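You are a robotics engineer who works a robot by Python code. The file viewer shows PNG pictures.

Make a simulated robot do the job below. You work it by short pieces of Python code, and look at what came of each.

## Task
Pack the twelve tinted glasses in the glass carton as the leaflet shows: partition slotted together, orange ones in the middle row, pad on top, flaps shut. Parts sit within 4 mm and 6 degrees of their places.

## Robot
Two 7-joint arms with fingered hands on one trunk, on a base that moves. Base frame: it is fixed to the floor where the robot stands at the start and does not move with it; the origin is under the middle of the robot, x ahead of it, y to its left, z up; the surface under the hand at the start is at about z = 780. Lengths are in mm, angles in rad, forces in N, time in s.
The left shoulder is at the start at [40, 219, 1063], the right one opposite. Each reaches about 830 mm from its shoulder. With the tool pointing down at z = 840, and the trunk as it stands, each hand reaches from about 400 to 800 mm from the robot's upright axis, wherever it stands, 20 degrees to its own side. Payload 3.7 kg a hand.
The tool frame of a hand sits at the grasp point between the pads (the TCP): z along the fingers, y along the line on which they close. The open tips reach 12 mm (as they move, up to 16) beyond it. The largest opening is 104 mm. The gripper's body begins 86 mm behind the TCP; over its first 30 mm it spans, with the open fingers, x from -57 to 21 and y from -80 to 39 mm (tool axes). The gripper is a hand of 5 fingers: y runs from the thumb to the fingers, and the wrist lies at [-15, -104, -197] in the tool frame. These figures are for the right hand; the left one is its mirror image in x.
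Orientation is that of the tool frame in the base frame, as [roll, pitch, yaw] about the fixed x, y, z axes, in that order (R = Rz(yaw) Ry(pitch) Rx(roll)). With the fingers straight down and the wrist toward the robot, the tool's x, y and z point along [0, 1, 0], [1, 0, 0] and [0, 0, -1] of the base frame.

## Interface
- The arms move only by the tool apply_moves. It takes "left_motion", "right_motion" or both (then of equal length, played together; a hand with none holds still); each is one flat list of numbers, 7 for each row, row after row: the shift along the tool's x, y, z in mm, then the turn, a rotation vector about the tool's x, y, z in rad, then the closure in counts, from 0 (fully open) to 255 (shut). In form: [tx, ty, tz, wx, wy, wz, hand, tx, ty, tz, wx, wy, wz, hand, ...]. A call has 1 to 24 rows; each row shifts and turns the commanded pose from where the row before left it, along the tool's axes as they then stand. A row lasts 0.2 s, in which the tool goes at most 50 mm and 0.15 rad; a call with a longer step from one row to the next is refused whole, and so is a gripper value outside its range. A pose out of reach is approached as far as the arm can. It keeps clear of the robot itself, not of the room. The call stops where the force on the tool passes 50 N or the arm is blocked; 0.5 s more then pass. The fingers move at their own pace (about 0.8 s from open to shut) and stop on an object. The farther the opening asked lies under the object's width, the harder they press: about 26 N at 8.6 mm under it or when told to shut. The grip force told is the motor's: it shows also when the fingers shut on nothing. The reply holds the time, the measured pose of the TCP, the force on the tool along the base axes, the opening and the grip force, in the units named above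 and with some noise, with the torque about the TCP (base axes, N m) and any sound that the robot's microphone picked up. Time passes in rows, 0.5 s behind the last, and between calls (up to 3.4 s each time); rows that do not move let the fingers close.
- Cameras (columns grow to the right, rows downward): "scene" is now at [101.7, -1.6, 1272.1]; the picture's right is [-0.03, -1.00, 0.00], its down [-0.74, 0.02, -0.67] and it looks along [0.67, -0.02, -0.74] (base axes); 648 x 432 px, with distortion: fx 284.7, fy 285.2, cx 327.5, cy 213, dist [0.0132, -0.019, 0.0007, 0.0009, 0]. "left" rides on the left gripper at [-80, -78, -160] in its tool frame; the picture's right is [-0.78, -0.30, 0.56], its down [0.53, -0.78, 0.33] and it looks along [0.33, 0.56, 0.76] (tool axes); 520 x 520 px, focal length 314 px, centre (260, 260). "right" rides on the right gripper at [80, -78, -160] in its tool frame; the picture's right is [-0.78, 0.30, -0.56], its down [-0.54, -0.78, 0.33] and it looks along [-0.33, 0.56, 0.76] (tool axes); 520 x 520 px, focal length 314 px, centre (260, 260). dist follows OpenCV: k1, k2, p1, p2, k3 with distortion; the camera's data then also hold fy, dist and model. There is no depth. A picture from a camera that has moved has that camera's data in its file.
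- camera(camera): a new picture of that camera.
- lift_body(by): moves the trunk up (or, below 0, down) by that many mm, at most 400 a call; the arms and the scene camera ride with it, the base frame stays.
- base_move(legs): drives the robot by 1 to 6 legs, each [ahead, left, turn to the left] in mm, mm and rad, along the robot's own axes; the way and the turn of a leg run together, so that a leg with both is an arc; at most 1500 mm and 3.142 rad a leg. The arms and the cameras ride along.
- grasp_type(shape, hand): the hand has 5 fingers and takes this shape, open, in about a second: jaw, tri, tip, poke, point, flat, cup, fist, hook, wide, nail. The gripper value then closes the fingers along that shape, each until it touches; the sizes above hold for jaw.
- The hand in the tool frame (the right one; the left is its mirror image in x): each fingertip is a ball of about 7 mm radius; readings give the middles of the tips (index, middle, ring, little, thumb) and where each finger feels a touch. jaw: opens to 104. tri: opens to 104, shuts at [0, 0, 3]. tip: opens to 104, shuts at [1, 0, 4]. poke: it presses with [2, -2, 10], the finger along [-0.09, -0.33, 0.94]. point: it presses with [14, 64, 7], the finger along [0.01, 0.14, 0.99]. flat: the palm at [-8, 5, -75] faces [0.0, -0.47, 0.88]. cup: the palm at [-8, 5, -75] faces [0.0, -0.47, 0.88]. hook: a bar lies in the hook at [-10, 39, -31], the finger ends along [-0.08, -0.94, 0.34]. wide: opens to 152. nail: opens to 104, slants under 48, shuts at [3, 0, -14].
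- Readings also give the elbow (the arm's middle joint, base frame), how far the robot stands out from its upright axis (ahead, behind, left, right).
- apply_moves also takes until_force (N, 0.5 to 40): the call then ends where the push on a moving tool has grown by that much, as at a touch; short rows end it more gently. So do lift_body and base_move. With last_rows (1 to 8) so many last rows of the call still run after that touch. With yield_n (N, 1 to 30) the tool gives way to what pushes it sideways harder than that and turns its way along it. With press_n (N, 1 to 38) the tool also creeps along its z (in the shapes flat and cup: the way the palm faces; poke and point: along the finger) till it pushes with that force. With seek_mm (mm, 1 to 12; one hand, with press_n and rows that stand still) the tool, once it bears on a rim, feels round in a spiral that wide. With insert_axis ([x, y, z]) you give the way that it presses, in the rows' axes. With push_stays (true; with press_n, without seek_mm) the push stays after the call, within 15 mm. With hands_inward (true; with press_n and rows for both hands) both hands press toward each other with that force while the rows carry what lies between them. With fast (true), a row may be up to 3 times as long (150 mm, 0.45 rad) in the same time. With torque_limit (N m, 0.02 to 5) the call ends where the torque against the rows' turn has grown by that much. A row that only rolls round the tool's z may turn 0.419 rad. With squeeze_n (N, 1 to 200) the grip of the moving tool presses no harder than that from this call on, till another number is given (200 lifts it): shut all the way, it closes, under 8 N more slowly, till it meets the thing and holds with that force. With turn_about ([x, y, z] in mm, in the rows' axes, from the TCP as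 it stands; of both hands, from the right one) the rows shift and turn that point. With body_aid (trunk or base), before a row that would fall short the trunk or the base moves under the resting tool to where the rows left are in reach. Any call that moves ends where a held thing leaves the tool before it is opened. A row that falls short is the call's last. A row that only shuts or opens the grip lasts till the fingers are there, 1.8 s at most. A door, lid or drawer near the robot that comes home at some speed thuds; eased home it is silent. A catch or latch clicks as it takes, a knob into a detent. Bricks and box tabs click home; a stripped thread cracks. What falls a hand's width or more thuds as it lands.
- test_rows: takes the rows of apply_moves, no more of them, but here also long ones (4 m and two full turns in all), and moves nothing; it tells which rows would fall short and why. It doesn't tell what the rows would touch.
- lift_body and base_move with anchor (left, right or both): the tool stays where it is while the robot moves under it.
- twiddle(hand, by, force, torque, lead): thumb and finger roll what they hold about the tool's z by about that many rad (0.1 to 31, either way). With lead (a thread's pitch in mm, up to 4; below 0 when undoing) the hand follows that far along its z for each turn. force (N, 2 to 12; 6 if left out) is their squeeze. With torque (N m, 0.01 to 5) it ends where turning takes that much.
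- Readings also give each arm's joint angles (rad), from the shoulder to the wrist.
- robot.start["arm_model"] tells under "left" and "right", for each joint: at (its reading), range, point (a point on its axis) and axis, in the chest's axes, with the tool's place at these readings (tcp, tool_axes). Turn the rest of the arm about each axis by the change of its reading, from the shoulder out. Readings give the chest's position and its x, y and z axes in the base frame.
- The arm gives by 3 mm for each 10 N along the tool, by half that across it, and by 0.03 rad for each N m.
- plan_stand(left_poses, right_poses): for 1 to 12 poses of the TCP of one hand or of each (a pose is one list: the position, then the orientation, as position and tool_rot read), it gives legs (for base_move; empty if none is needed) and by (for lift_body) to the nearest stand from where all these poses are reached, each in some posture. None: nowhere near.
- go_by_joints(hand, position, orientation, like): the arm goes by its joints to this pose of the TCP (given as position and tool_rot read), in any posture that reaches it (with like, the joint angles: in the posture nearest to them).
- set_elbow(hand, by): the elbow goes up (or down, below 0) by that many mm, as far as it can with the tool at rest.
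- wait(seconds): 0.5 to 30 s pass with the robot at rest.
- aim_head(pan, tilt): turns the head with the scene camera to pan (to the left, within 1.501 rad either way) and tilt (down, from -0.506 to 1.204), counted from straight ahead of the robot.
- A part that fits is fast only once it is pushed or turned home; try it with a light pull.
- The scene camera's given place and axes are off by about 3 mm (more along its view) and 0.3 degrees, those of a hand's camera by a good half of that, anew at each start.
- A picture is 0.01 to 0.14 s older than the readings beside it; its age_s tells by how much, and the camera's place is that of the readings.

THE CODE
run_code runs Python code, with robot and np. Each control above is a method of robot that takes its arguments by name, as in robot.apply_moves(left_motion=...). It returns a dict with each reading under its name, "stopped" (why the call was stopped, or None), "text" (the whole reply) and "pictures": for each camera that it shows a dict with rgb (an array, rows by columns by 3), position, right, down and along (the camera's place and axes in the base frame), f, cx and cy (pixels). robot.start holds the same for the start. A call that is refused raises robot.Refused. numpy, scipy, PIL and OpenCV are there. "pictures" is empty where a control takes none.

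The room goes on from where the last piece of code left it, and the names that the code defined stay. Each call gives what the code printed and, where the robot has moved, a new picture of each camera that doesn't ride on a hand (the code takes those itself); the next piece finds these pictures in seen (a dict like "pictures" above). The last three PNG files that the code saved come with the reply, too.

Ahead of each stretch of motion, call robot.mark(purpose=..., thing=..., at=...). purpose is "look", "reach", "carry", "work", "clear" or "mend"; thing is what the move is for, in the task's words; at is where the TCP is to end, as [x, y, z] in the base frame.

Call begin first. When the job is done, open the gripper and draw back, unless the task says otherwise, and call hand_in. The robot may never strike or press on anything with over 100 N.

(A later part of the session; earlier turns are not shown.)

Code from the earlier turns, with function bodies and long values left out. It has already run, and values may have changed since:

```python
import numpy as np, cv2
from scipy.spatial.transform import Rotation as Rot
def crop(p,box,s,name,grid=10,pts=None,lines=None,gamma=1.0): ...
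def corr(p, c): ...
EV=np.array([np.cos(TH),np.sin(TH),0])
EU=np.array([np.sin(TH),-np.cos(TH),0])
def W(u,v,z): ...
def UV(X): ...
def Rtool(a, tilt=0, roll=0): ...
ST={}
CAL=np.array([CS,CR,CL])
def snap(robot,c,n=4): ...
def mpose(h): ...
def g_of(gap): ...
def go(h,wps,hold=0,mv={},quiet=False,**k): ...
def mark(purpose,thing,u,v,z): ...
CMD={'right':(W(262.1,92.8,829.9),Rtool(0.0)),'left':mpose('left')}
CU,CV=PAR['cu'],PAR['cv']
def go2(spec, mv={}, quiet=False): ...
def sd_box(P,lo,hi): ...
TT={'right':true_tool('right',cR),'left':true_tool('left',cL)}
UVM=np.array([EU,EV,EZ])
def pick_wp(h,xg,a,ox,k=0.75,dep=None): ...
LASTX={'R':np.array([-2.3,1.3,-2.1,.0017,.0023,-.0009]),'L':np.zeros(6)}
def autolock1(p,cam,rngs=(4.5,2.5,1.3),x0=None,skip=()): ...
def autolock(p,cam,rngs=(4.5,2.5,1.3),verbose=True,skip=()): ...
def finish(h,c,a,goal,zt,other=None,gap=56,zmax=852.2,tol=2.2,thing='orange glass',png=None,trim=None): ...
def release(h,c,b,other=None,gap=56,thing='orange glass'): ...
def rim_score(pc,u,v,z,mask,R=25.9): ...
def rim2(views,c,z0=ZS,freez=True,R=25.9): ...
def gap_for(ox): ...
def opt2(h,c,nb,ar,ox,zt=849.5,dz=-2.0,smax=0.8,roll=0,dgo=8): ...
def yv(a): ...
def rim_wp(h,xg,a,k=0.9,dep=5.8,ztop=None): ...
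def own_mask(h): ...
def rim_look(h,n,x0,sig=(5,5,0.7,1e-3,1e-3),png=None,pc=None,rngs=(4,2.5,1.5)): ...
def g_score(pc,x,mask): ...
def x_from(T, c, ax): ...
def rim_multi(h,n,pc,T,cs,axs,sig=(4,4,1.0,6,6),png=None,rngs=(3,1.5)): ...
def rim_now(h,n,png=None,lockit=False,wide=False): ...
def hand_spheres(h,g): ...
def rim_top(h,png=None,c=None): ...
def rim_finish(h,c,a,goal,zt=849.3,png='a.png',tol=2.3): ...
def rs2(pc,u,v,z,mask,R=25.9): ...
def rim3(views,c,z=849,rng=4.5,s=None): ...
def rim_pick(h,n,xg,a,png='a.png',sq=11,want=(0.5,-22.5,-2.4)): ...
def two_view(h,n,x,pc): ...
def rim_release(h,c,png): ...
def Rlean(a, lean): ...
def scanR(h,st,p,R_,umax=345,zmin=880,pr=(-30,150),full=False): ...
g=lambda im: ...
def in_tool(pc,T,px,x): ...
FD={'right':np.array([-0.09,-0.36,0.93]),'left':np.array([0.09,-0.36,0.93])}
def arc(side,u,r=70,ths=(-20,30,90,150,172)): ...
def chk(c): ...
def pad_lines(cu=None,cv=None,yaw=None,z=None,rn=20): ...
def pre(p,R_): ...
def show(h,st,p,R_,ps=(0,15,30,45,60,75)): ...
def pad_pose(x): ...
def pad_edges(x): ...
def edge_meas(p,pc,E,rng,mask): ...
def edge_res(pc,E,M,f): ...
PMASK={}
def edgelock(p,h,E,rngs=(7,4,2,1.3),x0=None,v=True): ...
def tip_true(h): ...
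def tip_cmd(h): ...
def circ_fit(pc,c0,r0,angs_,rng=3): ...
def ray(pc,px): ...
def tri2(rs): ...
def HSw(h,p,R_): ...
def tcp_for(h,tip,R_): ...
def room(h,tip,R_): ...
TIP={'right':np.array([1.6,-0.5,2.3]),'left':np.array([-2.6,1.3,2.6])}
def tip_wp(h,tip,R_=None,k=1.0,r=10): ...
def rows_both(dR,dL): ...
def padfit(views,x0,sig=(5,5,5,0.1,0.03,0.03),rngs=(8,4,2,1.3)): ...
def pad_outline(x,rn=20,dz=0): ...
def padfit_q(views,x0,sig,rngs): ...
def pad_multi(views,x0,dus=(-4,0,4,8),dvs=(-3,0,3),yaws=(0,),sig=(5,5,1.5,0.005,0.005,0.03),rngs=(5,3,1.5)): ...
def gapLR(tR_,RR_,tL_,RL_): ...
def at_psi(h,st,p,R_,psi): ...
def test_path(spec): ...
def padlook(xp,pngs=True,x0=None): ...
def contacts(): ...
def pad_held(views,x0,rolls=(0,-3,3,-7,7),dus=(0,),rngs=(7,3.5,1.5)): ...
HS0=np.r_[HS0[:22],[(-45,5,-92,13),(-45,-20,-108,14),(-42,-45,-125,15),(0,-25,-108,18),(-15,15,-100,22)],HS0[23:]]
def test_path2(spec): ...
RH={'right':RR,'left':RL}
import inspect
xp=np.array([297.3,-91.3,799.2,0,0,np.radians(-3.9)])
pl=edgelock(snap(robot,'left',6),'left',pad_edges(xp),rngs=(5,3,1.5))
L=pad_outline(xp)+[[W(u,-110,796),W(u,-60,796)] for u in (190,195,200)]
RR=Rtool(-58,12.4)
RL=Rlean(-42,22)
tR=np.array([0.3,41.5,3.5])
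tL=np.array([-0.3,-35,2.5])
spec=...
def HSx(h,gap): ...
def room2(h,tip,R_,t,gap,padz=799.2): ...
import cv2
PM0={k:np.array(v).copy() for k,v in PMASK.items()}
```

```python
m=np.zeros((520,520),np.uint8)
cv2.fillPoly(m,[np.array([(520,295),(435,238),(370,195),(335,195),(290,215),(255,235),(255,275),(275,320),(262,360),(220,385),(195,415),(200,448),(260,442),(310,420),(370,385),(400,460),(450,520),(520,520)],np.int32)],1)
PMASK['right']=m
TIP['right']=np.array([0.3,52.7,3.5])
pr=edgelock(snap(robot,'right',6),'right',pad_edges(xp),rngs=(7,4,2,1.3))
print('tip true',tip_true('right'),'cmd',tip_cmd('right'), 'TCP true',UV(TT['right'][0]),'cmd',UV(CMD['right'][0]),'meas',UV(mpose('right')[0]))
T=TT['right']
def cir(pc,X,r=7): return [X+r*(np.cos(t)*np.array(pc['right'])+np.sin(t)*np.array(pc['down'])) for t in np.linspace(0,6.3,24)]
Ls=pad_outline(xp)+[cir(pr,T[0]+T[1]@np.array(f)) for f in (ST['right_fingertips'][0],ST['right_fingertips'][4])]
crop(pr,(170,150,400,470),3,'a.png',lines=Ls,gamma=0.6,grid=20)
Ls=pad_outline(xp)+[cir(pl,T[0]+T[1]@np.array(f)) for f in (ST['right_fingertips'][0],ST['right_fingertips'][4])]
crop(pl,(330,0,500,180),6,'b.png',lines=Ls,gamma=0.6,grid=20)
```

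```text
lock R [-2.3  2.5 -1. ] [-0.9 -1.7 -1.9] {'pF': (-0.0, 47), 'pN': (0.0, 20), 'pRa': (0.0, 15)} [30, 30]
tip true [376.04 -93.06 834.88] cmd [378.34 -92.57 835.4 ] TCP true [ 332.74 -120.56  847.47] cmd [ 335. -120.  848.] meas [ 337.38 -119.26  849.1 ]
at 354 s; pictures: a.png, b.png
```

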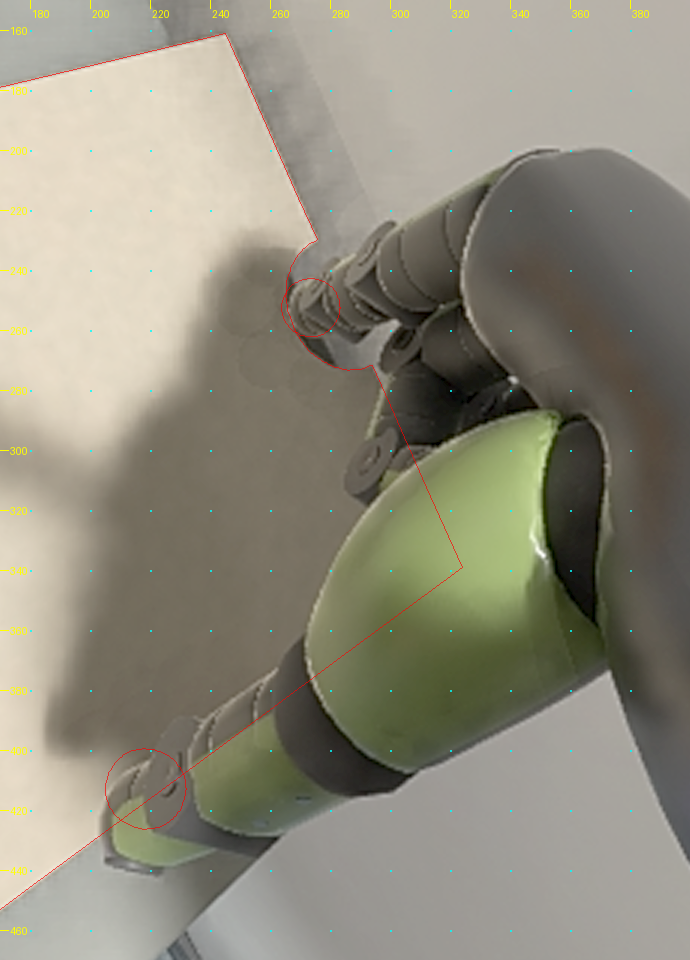

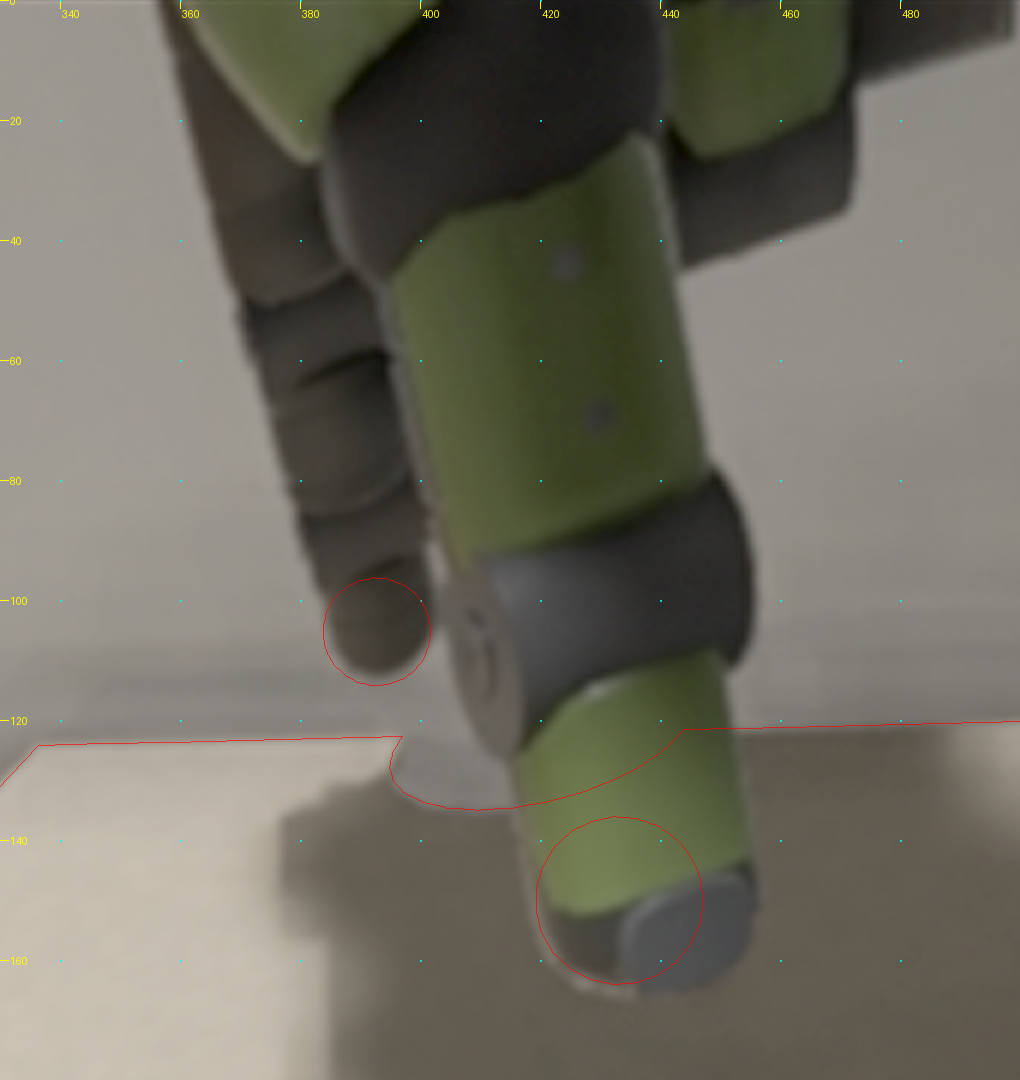

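```python
def ray(pc,x,y):
    d=np.array(pc['along'])+(x-pc['cx'])/pc['f']*np.array(pc['right'])+(y-pc['cy'])/pc['f']*np.array(pc['down']); return d/np.linalg.norm(d)
def hit(pc,x,y,z):
    d=ray(pc,x,y); return UV(pc['position']+d*(z-pc['position'][2])/d[2])
print('cam',UV(pl['position']))
for px in ((284,312.5),(288,313.5),(291,317),(290,323),(285,318),(286,340),(297,348),(297,354),(291,355)):
    print(px,'table',hit(pl,*px,779).round(1),'z796',hit(pl,*px,796).round(1))
pl2=snap(robot,'left',12); pl2=corr(pl2,CAL[2]+LASTX['L'])
crop(pl2,(268,294,304,345),20,'a.png',lines=[],gamma=0.45,grid=5)
crop(pr,(255,222,305,282),18,'b.png',lines=[],gamma=0.55,grid=5)
TIP['left']=np.array([-2.6,1.3,2.6])
for lean in (22,25,28):
  for a in (-42,-50,-58):
    R_=Rlean(a,lean); d=UVM@R_@FD['left']
    print(lean,a,'slant u,v',np.degrees(np.arctan2(d[:2],-d[2])).round(1),[room('left',(u,-88,791),R_)['carton'] for u in (186,190,194)])
```

```text
cam [ 133.15 -198.37  955.13]
(284, 312.5) table [204.6 -77.8 779. ] z796 [197.7 -89.4 796. ]
(288, 313.5) table [205. -81. 779.] z796 [198.1 -92.4 796. ]
(291, 317) table [203.5 -84.7 779. ] z796 [196.7 -95.6 796. ]
(290, 323) table [199.2 -86.6 779. ] z796 [192.8 -97.4 796. ]
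(285, 318) table [201.1 -81.  779. ] z796 [194.5 -92.3 796. ]
(286, 340) table [187.3 -91.1 779. ] z796 [ 182.  -101.4  796. ]
(297, 348) table [ 185.7 -101.   779. ] z796 [ 180.6 -110.4  796. ]
(297, 354) table [ 182.2 -103.1  779. ] z796 [ 177.5 -112.3  796. ]
(291, 355) table [179.9 -99.9 779. ] z796 [ 175.4 -109.4  796. ]
22 -42 slant u,v [  3.7 -12. ] [(np.float64(-3.4), 21), (np.float64(-0.7), 21), (np.float64(2.5), 21)]
22 -50 slant u,v [ 2.3 -9.3] [(np.float64(-6.7), 21), (np.float64(-4.2), 21), (np.float64(-1.2), 21)]
22 -58 slant u,v [ 1.2 -6.6] [(np.float64(-9.1), 21), (np.float64(-7.1), 21), (np.float64(-4.4), 21)]
25 -42 slant u,v [  6.7 -12. ] [(np.float64(-8.3), 21), (np.float64(-5.7), 21), (np.float64(-2.5), 21)]
25 -50 slant u,v [ 5.3 -9.4] [(np.float64(-11.4), 21), (np.float64(-9.3), 21), (np.float64(-6.3), 21)]
25 -58 slant u,v [ 4.2 -6.6] [(np.float64(-13.4), 21), (np.float64(-12.2), 21), (np.float64(-9.5), 21)]
28 -42 slant u,v [  9.7 -12.1] [(np.float64(-13.1), 21), (np.float64(-10.7), 21), (np.float64(-7.5), 21)]
28 -50 slant u,v [ 8.3 -9.4] [(np.float64(-15.6), 21), (np.float64(-14.4), 21), (np.float64(-11.3), 21)]
28 -58 slant u,v [ 7.2 -6.6] [(np.float64(-17.1), 21), (np.float64(-17.0), 21), (np.float64(-14.6), 21)]
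at 356 s; pictures: a.png, b.png
```

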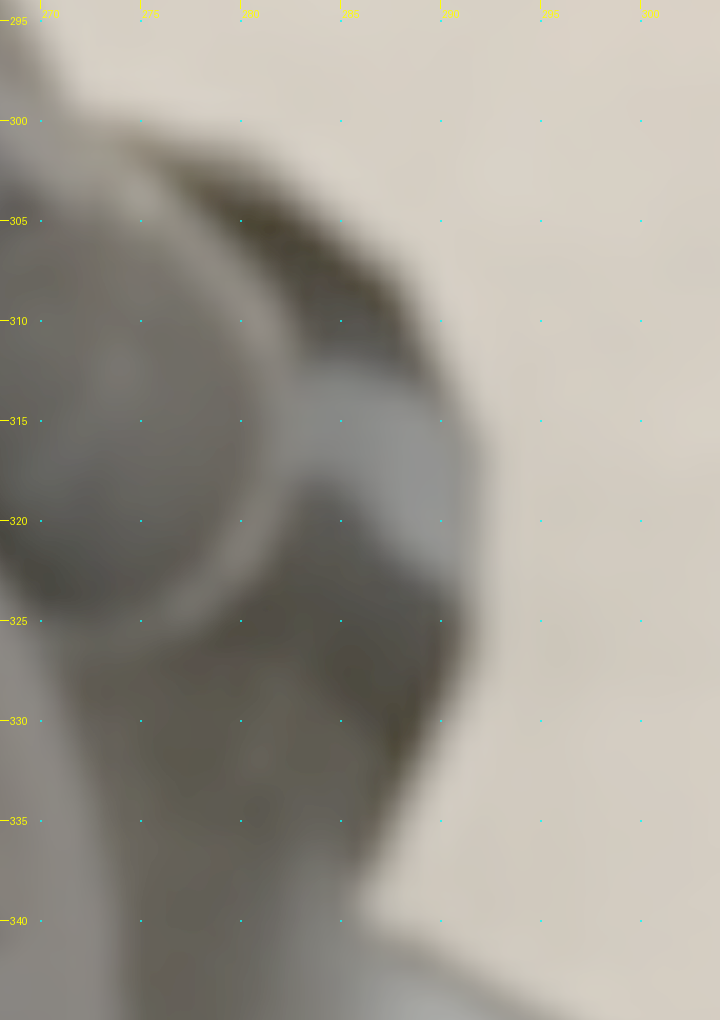

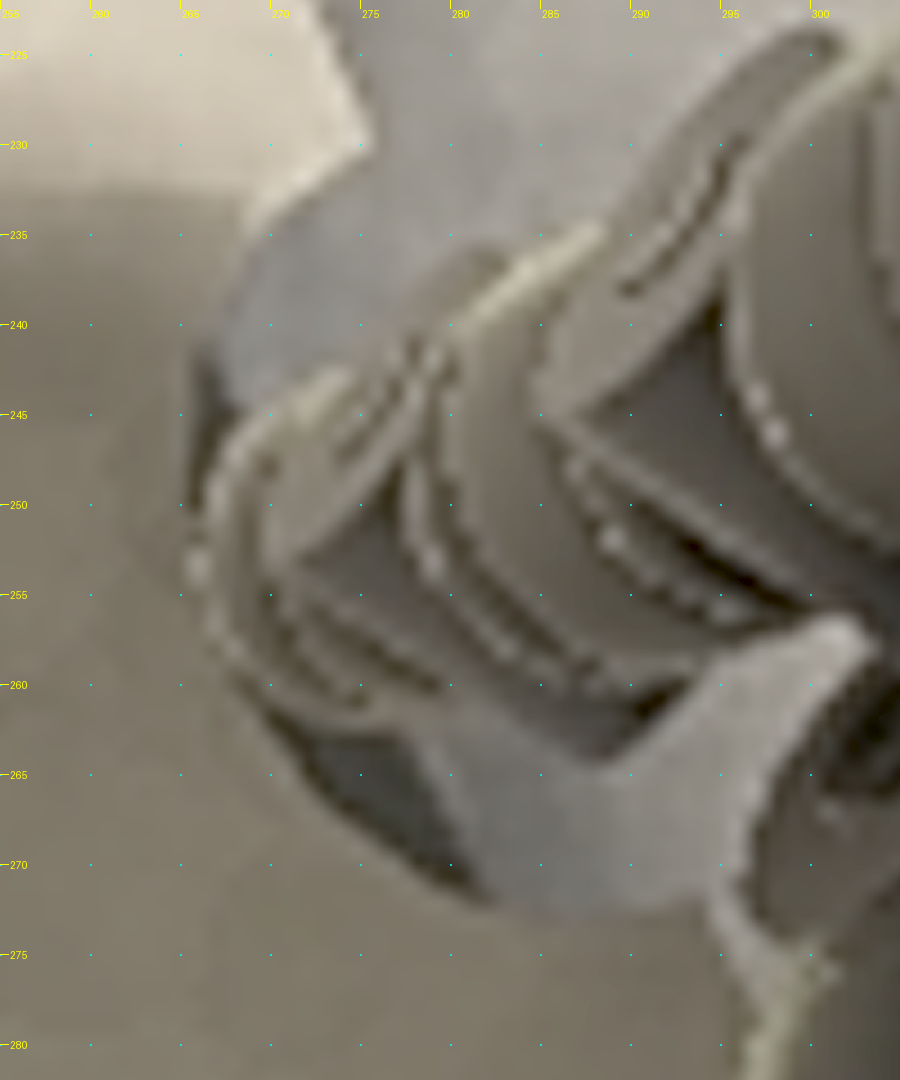

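```python
c,Rp=pad_pose(xp)
def loc(pc,px,s):
    X=W(*hit(pc,*px,799.2)); q=Rp.T@(X-c); dx=115-s*q[0]; return round(np.hypot(dx,q[1]),1),round(np.degrees(np.arctan2(q[1],dx)),1)
print([loc(pl2,px,-1) for px in ((272,299.7),(281,301.5),(288.2,307.5),(292.5,317),(291.8,327),(289.5,333),(286.3,339.5))])
print([loc(pr,px,1) for px in ((275.5,230),(268.5,234.5),(265.5,242),(265.5,252),(268,260),(273,267),(281.5,272),(288,273),(294,272))])
for lean in (20,22,25):
  for a in (-42,-34,-26,-18):
    R_=Rlean(a,lean); d=UVM@R_@FD['left']
    print(lean,a,'slant u,v',np.degrees(np.arctan2(d[:2],-d[2])).round(1),[room('left',(u,-88,791),R_)['carton'] for u in (186,190,194)], test_path2({'left':[((192,-88,802),R_,TIP['left']),((192,-88,791),R_,TIP['left']),((190,-88,885),R_,TIP['left']),((CU-102,CV,885),R_,TIP['left']),((CU-102,CV,842),R_,TIP['left'])]})[:100])
```

```text
[(np.float64(19.7), np.float64(19.6)), (np.float64(20.1), np.float64(-0.3)), (np.float64(20.0), np.float64(-21.8)), (np.float64(20.1), np.float64(-44.9)), (np.float64(19.8), np.float64(-64.9)), (np.float64(19.6), np.float64(-76.7)), (np.float64(19.9), np.float64(-89.5))]
[(np.float64(20.1), np.float64(89.4)), (np.float64(20.8), np.float64(64.4)), (np.float64(20.4), np.float64(42.7)), (np.float64(20.1), np.float64(17.6)), (np.float64(20.2), np.float64(-2.6)), (np.float64(20.1), np.float64(-23.8)), (np.float64(19.6), np.float64(-50.5)), (np.float64(19.7), np.float64(-70.2)), (np.float64(20.2), np.float64(-89.1))]
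20 -42 slant u,v [  1.7 -12. ] [(np.float64(-0.2), 21), (np.float64(2.7), 21), (np.float64(5.9), 21)] every row is in reach
20 -34 slant u,v [  3.5 -14.4] [(np.float64(-0.1), 22), (np.float64(1.1), 22), (np.float64(3.1), 22)] every row is in reach
20 -26 slant u,v [  5.6 -16.6] [(np.float64(-3.5), 17), (np.float64(-1.3), 22), (np.float64(0.1), 22)] every row is in reach
20 -18 slant u,v [  8.  -18.5] [(np.float64(-8.5), 17), (np.float64(-4.5), 17), (np.float64(-1.9), 22)] every row is in reach
22 -42 slant u,v [  3.7 -12. ] [(np.float64(-3.4), 21), (np.float64(-0.7), 21), (np.float64(2.5), 21)] every row is in reach
22 -34 slant u,v [  5.5 -14.4] [(np.float64(-2.6), 22), (np.float64(-2.1), 22), (np.float64(-0.4), 22)] every row is in reach
22 -26 slant u,v [  7.6 -16.6] [(np.float64(-5.7), 17), (np.float64(-4.0), 22), (np.float64(-3.3), 22)] every row is in reach
22 -18 slant u,v [ 10.  -18.6] [(np.float64(-10.6), 17), (np.float64(-6.6), 17), (np.float64(-5.1), 22)] every row is in reach
25 -42 slant u,v [  6.7 -12. ] [(np.float64(-8.3), 21), (np.float64(-5.7), 21), (np.float64(-2.5), 21)] every row is in reach
25 -34 slant u,v [  8.5 -14.5] [(np.float64(-6.4), 22), (np.float64(-6.4), 22), (np.float64(-5.5), 22)] every row is in reach
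25 -26 slant u,v [ 10.6 -16.8] [(np.float64(-8.8), 17), (np.float64(-8.0), 22), (np.float64(-8.0), 22)] every row is in reach
25 -18 slant u,v [ 13.  -18.8] [(np.float64(-13.6), 17), (np.float64(-9.6), 17), (np.float64(-9.2), 22)] every row is in reach
at 359 s; pictures: scene
```

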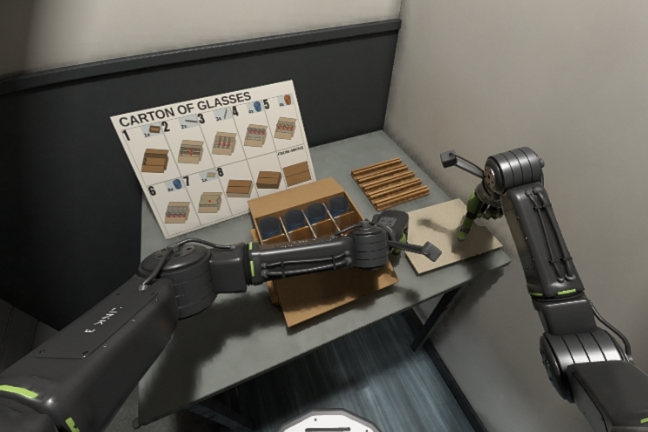

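```python
def sd_carton(P):
    d1=sd_box(P,(CU-120.6,CV-91,0),(CU+120.6,CV+91,854.3))
    a=np.radians(14.3); Q=P-np.array([CU,CV-91,854.3]); s=-Q[:,1]*np.cos(a)-Q[:,2]*np.sin(a); n=-Q[:,1]*np.sin(a)+Q[:,2]*np.cos(a)
    d2=sd_box(np.c_[Q[:,0],s,n],(-120.6,0,-3),(120.6,91,0.5))
    return np.minimum(d1,d2)
def roomL(tip,R_):
    P,r_=HSw('left',tcp_for('left',tip,R_),R_); d=sd_carton(P)-r_; k=np.argsort(d)[:2]; return [(int(i),round(float(d[i]),1)) for i in k]
for lean in (22,25,28,31):
  for a in (-50,-42,-34):
    R_=Rlean(a,lean); d=UVM@R_@FD['left']
    print(lean,a,'slant',np.degrees(np.arctan2(d[:2],-d[2])).round(1),[roomL((u,-88,791),R_) for u in (190,194)])
P,r_=HSw('left',TT['left'][0],TT['left'][1]); print(P[[21,22,23,24,25,17]].round(), (sd_carton(P)-r_)[[21,22,23,24,25,17]].round(1))
ps=snap(robot,'scene',6)
crop(ps,(350,195,440,295),10,'a.png',lines=[],gamma=0.6,grid=10)
crop(pl2,(120,280,300,520),4,'b.png',lines=[[W(CU+120.6,CV+91,854.3),W(CU+120.6,CV-91,854.3),W(CU+120.6,CV-150,839)]],gamma=0.5,grid=20)
```

```text
22 -50 slant [ 2.3 -9.3] [[(21, -1.2), (22, 5.8)], [(21, 1.5), (23, 7.7)]]
22 -42 slant [  3.7 -12. ] [[(22, 1.4), (21, 2.9)], [(22, 3.9), (21, 5.7)]]
22 -34 slant [  5.5 -14.4] [[(22, -2.0), (17, 4.3)], [(22, -0.1), (23, 6.0)]]
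25 -50 slant [ 5.3 -9.4] [[(21, -6.1), (22, 0.7)], [(21, -3.6), (23, 3.1)]]
25 -42 slant [  6.7 -12. ] [[(22, -3.6), (21, -2.0)], [(22, -1.4), (21, 0.7)]]
25 -34 slant [  8.5 -14.5] [[(22, -6.4), (17, 1.1)], [(22, -5.3), (23, 1.2)]]
28 -50 slant [ 8.3 -9.4] [[(21, -10.8), (22, -4.4)], [(21, -8.6), (23, -1.7)]]
28 -42 slant [  9.7 -12.1] [[(22, -8.2), (21, -6.8)], [(22, -6.6), (21, -4.2)]]
28 -34 slant [ 11.5 -14.6] [[(22, -10.3), (23, -3.8)], [(22, -10.3), (23, -3.8)]]
31 -50 slant [11.3 -9.5] [[(21, -15.3), (22, -9.3)], [(21, -13.6), (22, -6.8)]]
31 -42 slant [ 12.7 -12.2] [[(22, -12.2), (21, -11.6)], [(22, -11.9), (21, -9.2)]]
31 -34 slant [ 14.5 -14.8] [[(22, -14.5), (23, -9.0)], [(22, -14.5), (23, -9.0)]]
[[ 131. -117.  878.]
 [ 124.  -53.  878.]
 [ 102.  -71.  886.]
 [  83.  -92.  896.]
 [ 130. -105.  898.]
 [ 138.  -38.  868.]] [11.9 11.6 17.9 26.8 28.  14.4]
at 361 s; pictures: a.png, b.png
```

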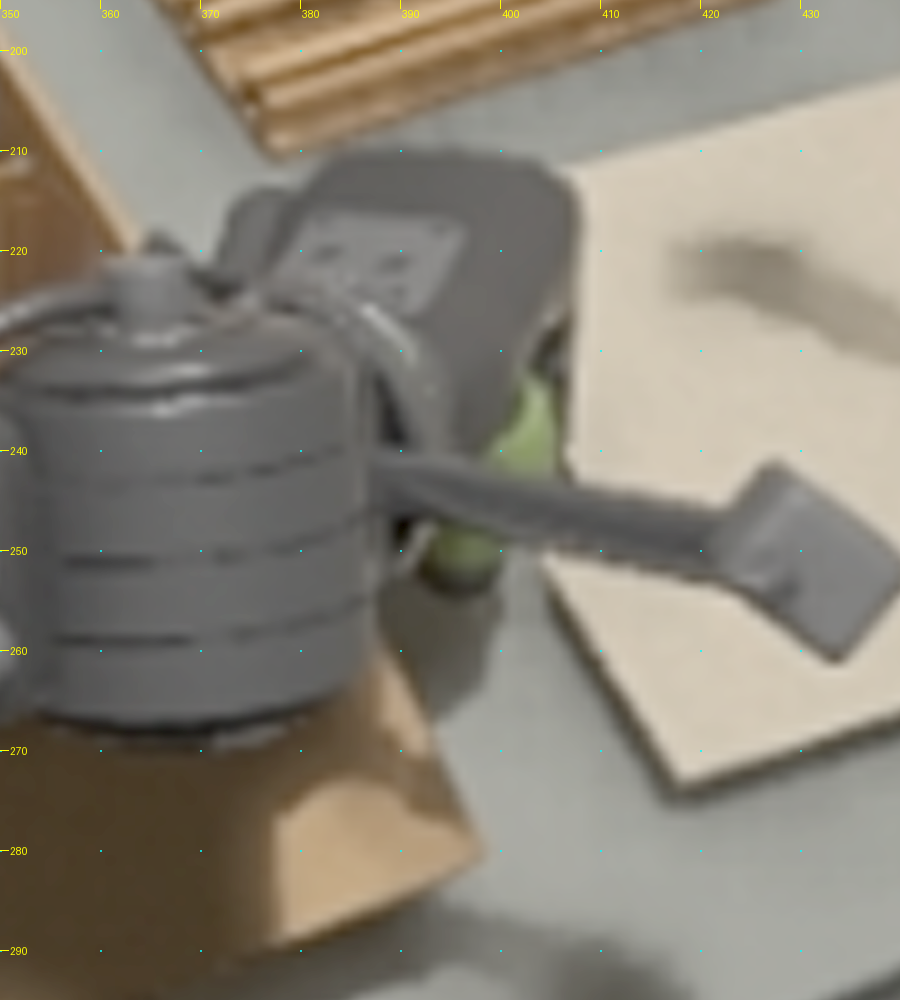

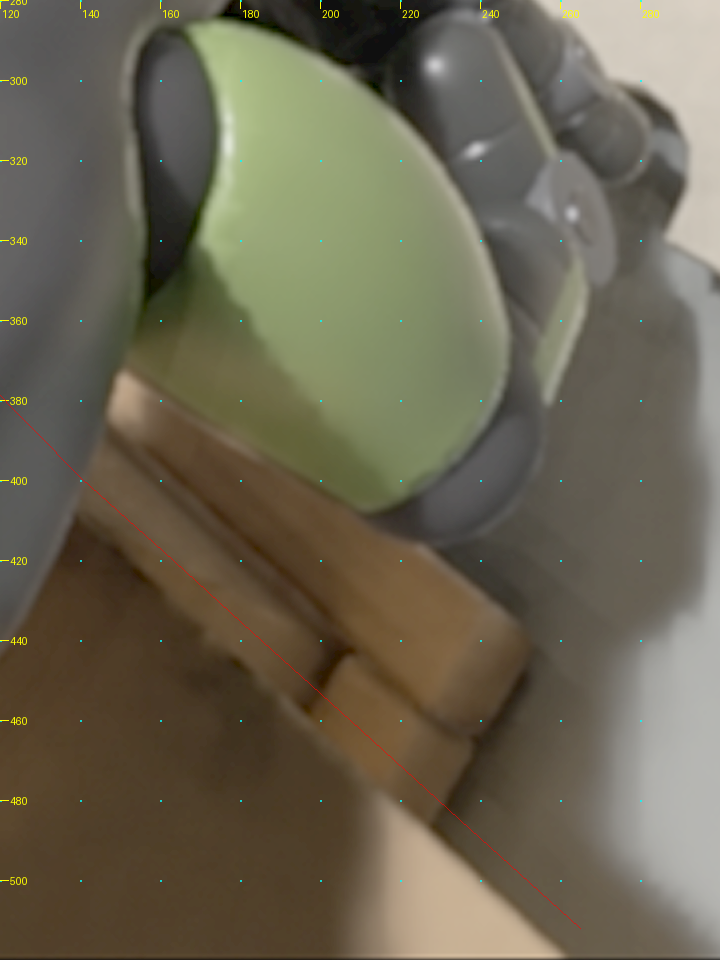

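```python
def Rl2(a,lu,lv): # top of the hand leaned toward +u by lu, toward +v by lv
    return Rot.from_rotvec(-np.radians(lv)*EU).as_matrix()@Rot.from_rotvec(np.radians(lu)*EV).as_matrix()@Rtool(a)
from scipy.optimize import brentq
for a in (-50,-58,-66,-74):
  for gap,lu in ((70,4),(70,7),(62,3)):
    t=np.array([0.3,gap/2+6.5,3.5]); th=np.array([0.3,-gap/2-7.5,2.5])
    try: lv=brentq(lambda lv:(UVM@Rl2(a,lu,lv)@(th-t))[2]-18,-10,50)
    except Exception: continue
    R_=Rl2(a,lu,lv); s=np.radians((75-gap)*0.85); d=UVM@R_@np.array([0,np.sin(s),-np.cos(s)])
    print(a,gap,lu,round(lv,1),'slant',np.degrees(np.arctan2(d[:2],d[2])).round(1),room2('right',(401,-100,791),R_,t,gap)['wall'],'thumb',(UVM@R_@(th-t)).round(),test_path2({'right':[((401,-98,820),R_,t),((401,-98,791),R_,t),((388,-94,880),R_,t),((250,-50,885),R_,t),((CU+102,CV,880),R_,t),((CU+102,CV,842),R_,t)]})[:130])
```

```text
-50 70 4 13.6 slant [ 7.6 16.3] (np.float64(0.2), 17) thumb [-64. -51.  18.] every row is in reach
-50 70 7 9.9 slant [10.5 12.7] (np.float64(-3.9), 17) thumb [-64. -52.  18.] every row is in reach
-50 62 3 16.8 slant [12.5 24. ] (np.float64(-1.4), 17) thumb [-58. -46.  18.] every row is in reach
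-58 70 4 16.0 slant [ 8.  18.3] (np.float64(7.3), 17) thumb [-71. -41.  18.] every row is in reach
-58 70 7 11.0 slant [10.9 13.3] (np.float64(3.1), 17) thumb [-71. -42.  18.] every row is in reach
-58 62 3 20.2 slant [13.7 26.2] (np.float64(5.3), 17) thumb [-64. -36.  18.] every row is in reach
-66 70 4 20.7 slant [ 8.5 22.4] (np.float64(14.5), 17) thumb [-76. -30.  18.] every row is in reach
-66 70 7 13.4 slant [11.3 15.2] (np.float64(10.3), 17) thumb [-76. -31.  18.] every row is in reach
-66 62 3 26.6 slant [15.2 31.2] (np.float64(12.3), 17) thumb [-69. -26.  18.] every row is in reach
-74 70 4 32.4 slant [ 9.7 33.6] (np.float64(17.6), 3) thumb [-80. -16.  18.] every row is in reach
-74 70 7 19.7 slant [11.8 20.9] (np.float64(15.5), 3) thumb [-80. -18.  18.] every row is in reach
-74 62 3 43.9 slant [19.6 47. ] (np.float64(17.6), 16) thumb [-73. -12.  18.] right hand would fall short: row 5, 6 (row 5: joint 2 at its end (1 is at the shoulder); short by 85.0 mm and 0.0 rad; no clear po
at 363 s; pictures: scene
```

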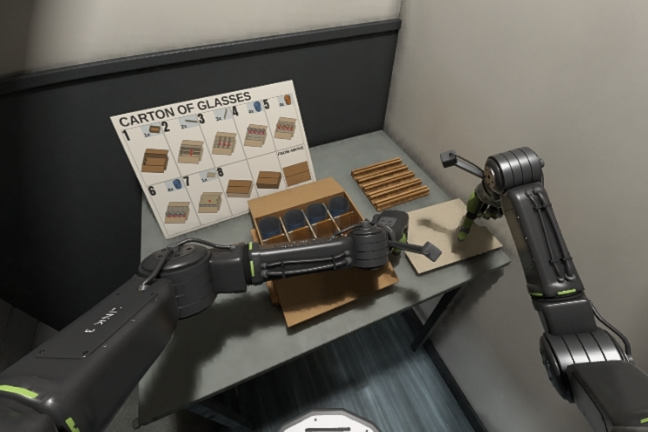

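```python
gap=68; t=np.array([0.3,gap/2+6.5,3.5]); th=np.array([0.3,-gap/2-7.5,2.5])
lv=brentq(lambda lv:(UVM@Rl2(-65,6,lv)@(th-t))[2]-18,-10,50); RR=Rl2(-65,6,lv); RH['right']=RR; TIP['right']=t.copy()
print(lv,room2('right',(404,-100,812),RR,t,gap))
w=tip_wp('right',(401.5,-100,813)); w['g']=g_of(gap)
mark('mend','pad',*UV(w['p']))
r=go('right',[w],vmax=60,wmax=0.3,hold=1)
print(r['right_fingertips'])
pr=edgelock(snap(robot,'right',6),'right',pad_edges(xp),rngs=(7,4,2,1.3))
pl=edgelock(snap(robot,'left',6),'left',pad_edges(xp),rngs=(5,3,1.5))
print('tip true',tip_true('right'),'cmd',tip_cmd('right'))
T=TT['right']
Ls=pad_outline(xp)+[cir(pr,T[0]+T[1]@np.array(f)) for f in (ST['right_fingertips'][0],ST['right_fingertips'][4])]
crop(pr,(200,190,360,430),4,'a.png',lines=Ls,gamma=0.6,grid=20)
Ls=pad_outline(xp)+[cir(pl,T[0]+T[1]@np.array(f)) for f in (ST['right_fingertips'][0],ST['right_fingertips'][4])]
crop(pl,(330,0,500,200),5,'b.png',lines=Ls,gamma=0.6,grid=20)
```

```text
16.04551382523148 {'wall': (np.float64(6.9), 17), 'carton': (np.float64(178.5), 29), 'pad': (np.float64(40.2), 3)}
stopped:  | t 364.6
  right uv [ 368.24 -114.53  825.6 ] err [ 0.49 -0.39  0.25] mrad [ 6.59  1.46 -0.47] F [ 0.12  0.07 -0.8 ] gap 68.4 ff 0.0 elb [ 241. -389.  949.]
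[[0.2, 40.3, 4.5], [-8.9, -3.9, -47.7], [-24.6, -6.7, -55.8], [-36.5, -9.0, -62.1], [-0.4, -41.1, 3.2]]
lock R [-1.2  2.4 -1.1] [-0.2 -0.5 -2.2] {'pF': (-0.0, 34), 'pN': (-0.0, 14), 'pRa': (0.0, 14)} [26, 26]
lock L [-3.   3.9 -1.3] [-1.   2.8 -4.3] {'pF': (0.1, 36), 'pN': (0.0, 44), 'pLb': (-0.0, 28), 'pRa': (-0.0, 7), 'pRb': (-0.0, 13)} [33, 43]
tip true [401.16 -99.27 813.92] cmd [403.76 -99.44 813.53]
at 365 s; pictures: scene, a.png, b.png
```

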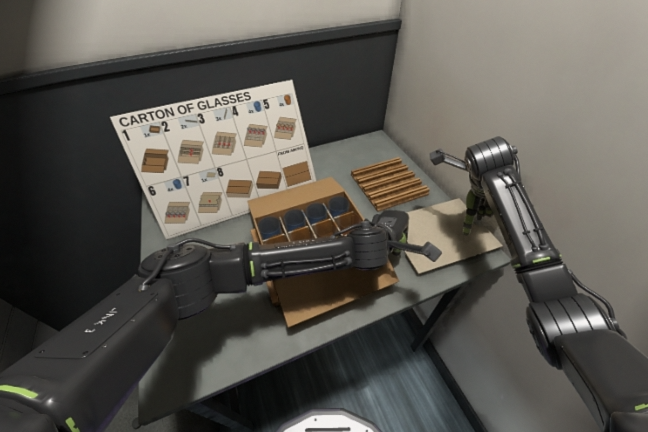

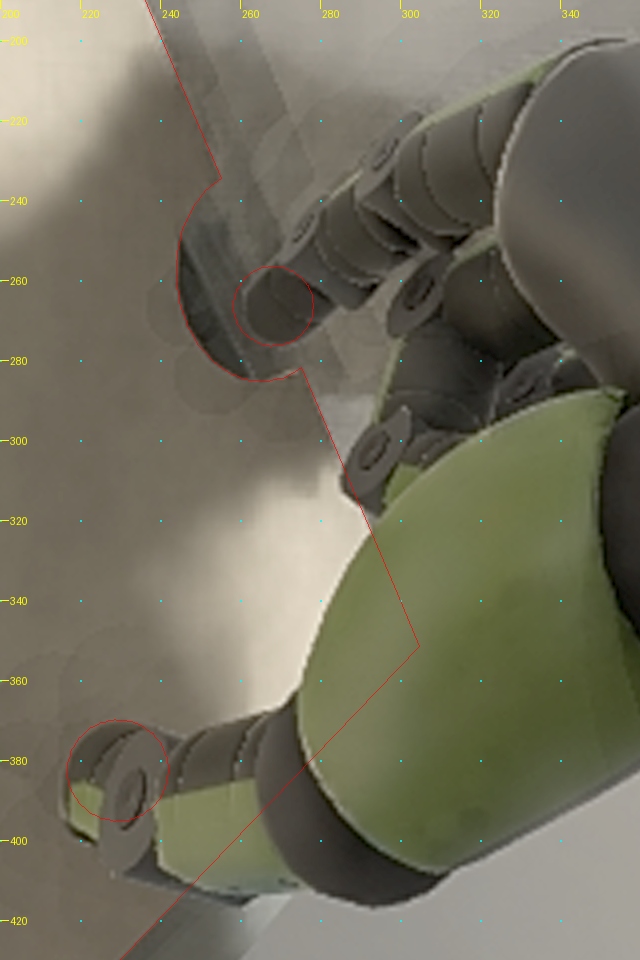

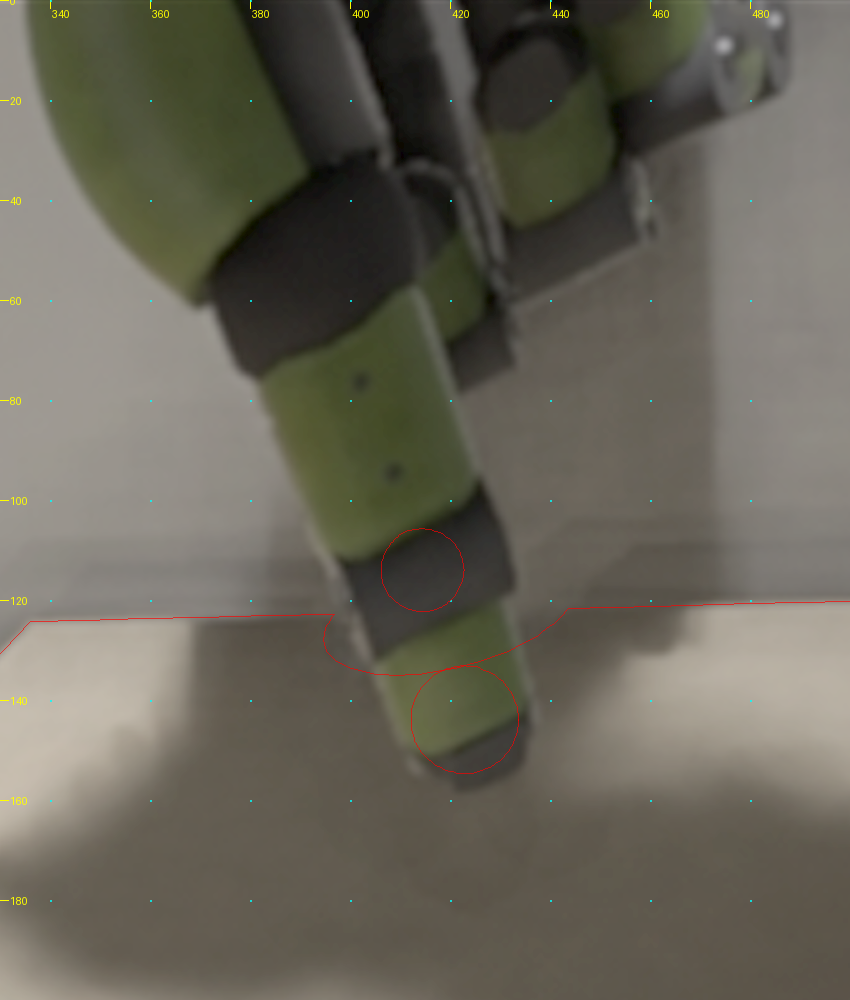

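```python
def tool_hit(pc,h,px,x):
    T=TT[h]; o=T[1].T@(pc['position']-T[0]); d=T[1].T@ray(pc,*px); return o+d*(x-o[0])/d[0]
crop(pr,(250,210,320,290),13,'a.png',lines=[],gamma=0.5,grid=5)
for n,px,xs in (('tip',(270,267),(-1,0.2,1.5)),('DIP',(275.5,247),(6,7.5,9,10.5)),('PIP',(295.5,228.5),(8,9.5,11,12.5))):
    print(n,[tool_hit(pr,'right',px,x).round(1).tolist() for x in xs])
ps=autolock(snap(robot,'scene',6),'S',verbose=False)
T=TT['right']
crop(ps,(450,180,500,245),14,'b.png',lines=[cir(ps,T[0]+T[1]@np.array(f)) for f in (ST['right_fingertips'][0],ST['right_fingertips'][4])],gamma=0.5,grid=10)
```

```text
tip [[-1.0, 40.6, 4.3], [0.2, 38.8, 1.8], [1.5, 36.9, -0.8]]
DIP [[6.0, 48.2, -7.8], [7.5, 45.6, -10.9], [9.0, 43.1, -14.0], [10.5, 40.5, -17.1]]
PIP [[8.0, 51.3, -30.1], [9.5, 48.6, -32.8], [11.0, 45.8, -35.5], [12.5, 43.1, -38.2]]
lock S [-0.   0.6 -0.9] [-0.9 -0.8 -1. ] 20
at 365 s; pictures: a.png, b.png
```

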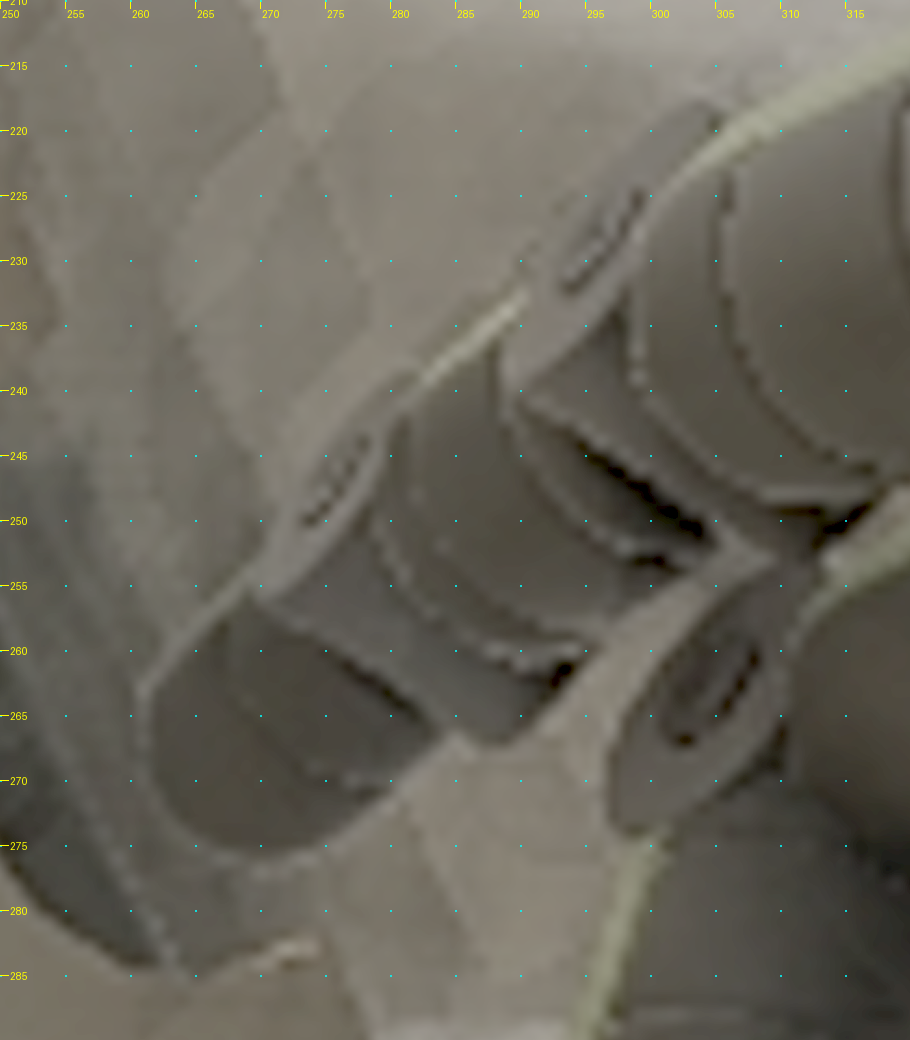

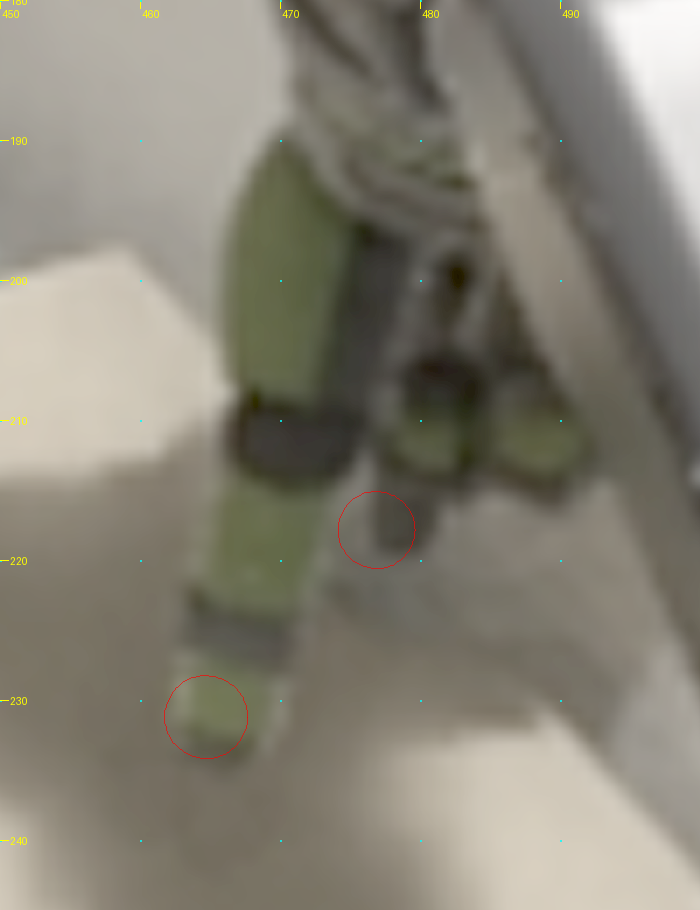

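```python
RR=Rl2(-65,6,18); RH['right']=RR; RH['left']=RL; TIP['right']=np.array([-0.6,40.4,4.4])
wR=tip_wp('right',(401.3,-102.0,792)); wL=tip_wp('left',(191.8,-88.3,791.3))
mark('reach','pad',*UV(wR['p']))
r=go2({'right':([wR],dict(vmax=22,wmax=0.2)),'left':([wL],dict(vmax=14))},mv=dict(until_force=2.5))
print(r['right_fingertips'][0],r['left_fingertips'][0],r.get('right_touch'),r.get('left_touch'))
o=padlook(xp)
```

```text
rows 2
stopped:  | t 366.1
  right uv [ 369.95 -115.55  806.2 ] err [ 2.25 -0.24  1.63] mrad [ 7.32  1.75 -0.77] F [ 0.15 -0.65  0.  ] gap 69.3 ff 0.0 elb [ 238. -390.  948.]
  left uv [192.84 -86.92 794.3 ] err [-1.41  0.09  1.18] mrad [5.32 0.57 2.31] F [-0.46  0.21 -0.3 ] gap 0.0 ff 0.0 elb [-250. -126.  987.]
[0.2, 40.3, 4.5] [-3.7, 0.6, 2.5] None None
lock R [-2.4  1.4 -1.3] [-0.7 -0.7 -0.8] {'pF': (0.0, 33), 'pN': (0.0, 13), 'pRa': (0.0, 15)} [25, 25]
   right tip true [ 402.81 -101.43  791.82] cmd [ 403.9  -102.13  791.64] [ 0.2 40.3  4.5]
lock L [-1.4  4.  -1. ] [-0.   2.5 -2.4] {'pF': (0.1, 37), 'pN': (0.0, 43), 'pLb': (-0.0, 29), 'pRa': (-0.1, 8), 'pRb': (-0.0, 12)} [34, 43]
   left tip true [191.72 -87.95 791.68] cmd [197.82 -87.78 791.76] [-3.7  0.6  2.5]
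at 366 s; pictures: scene, b.png, a.png
```

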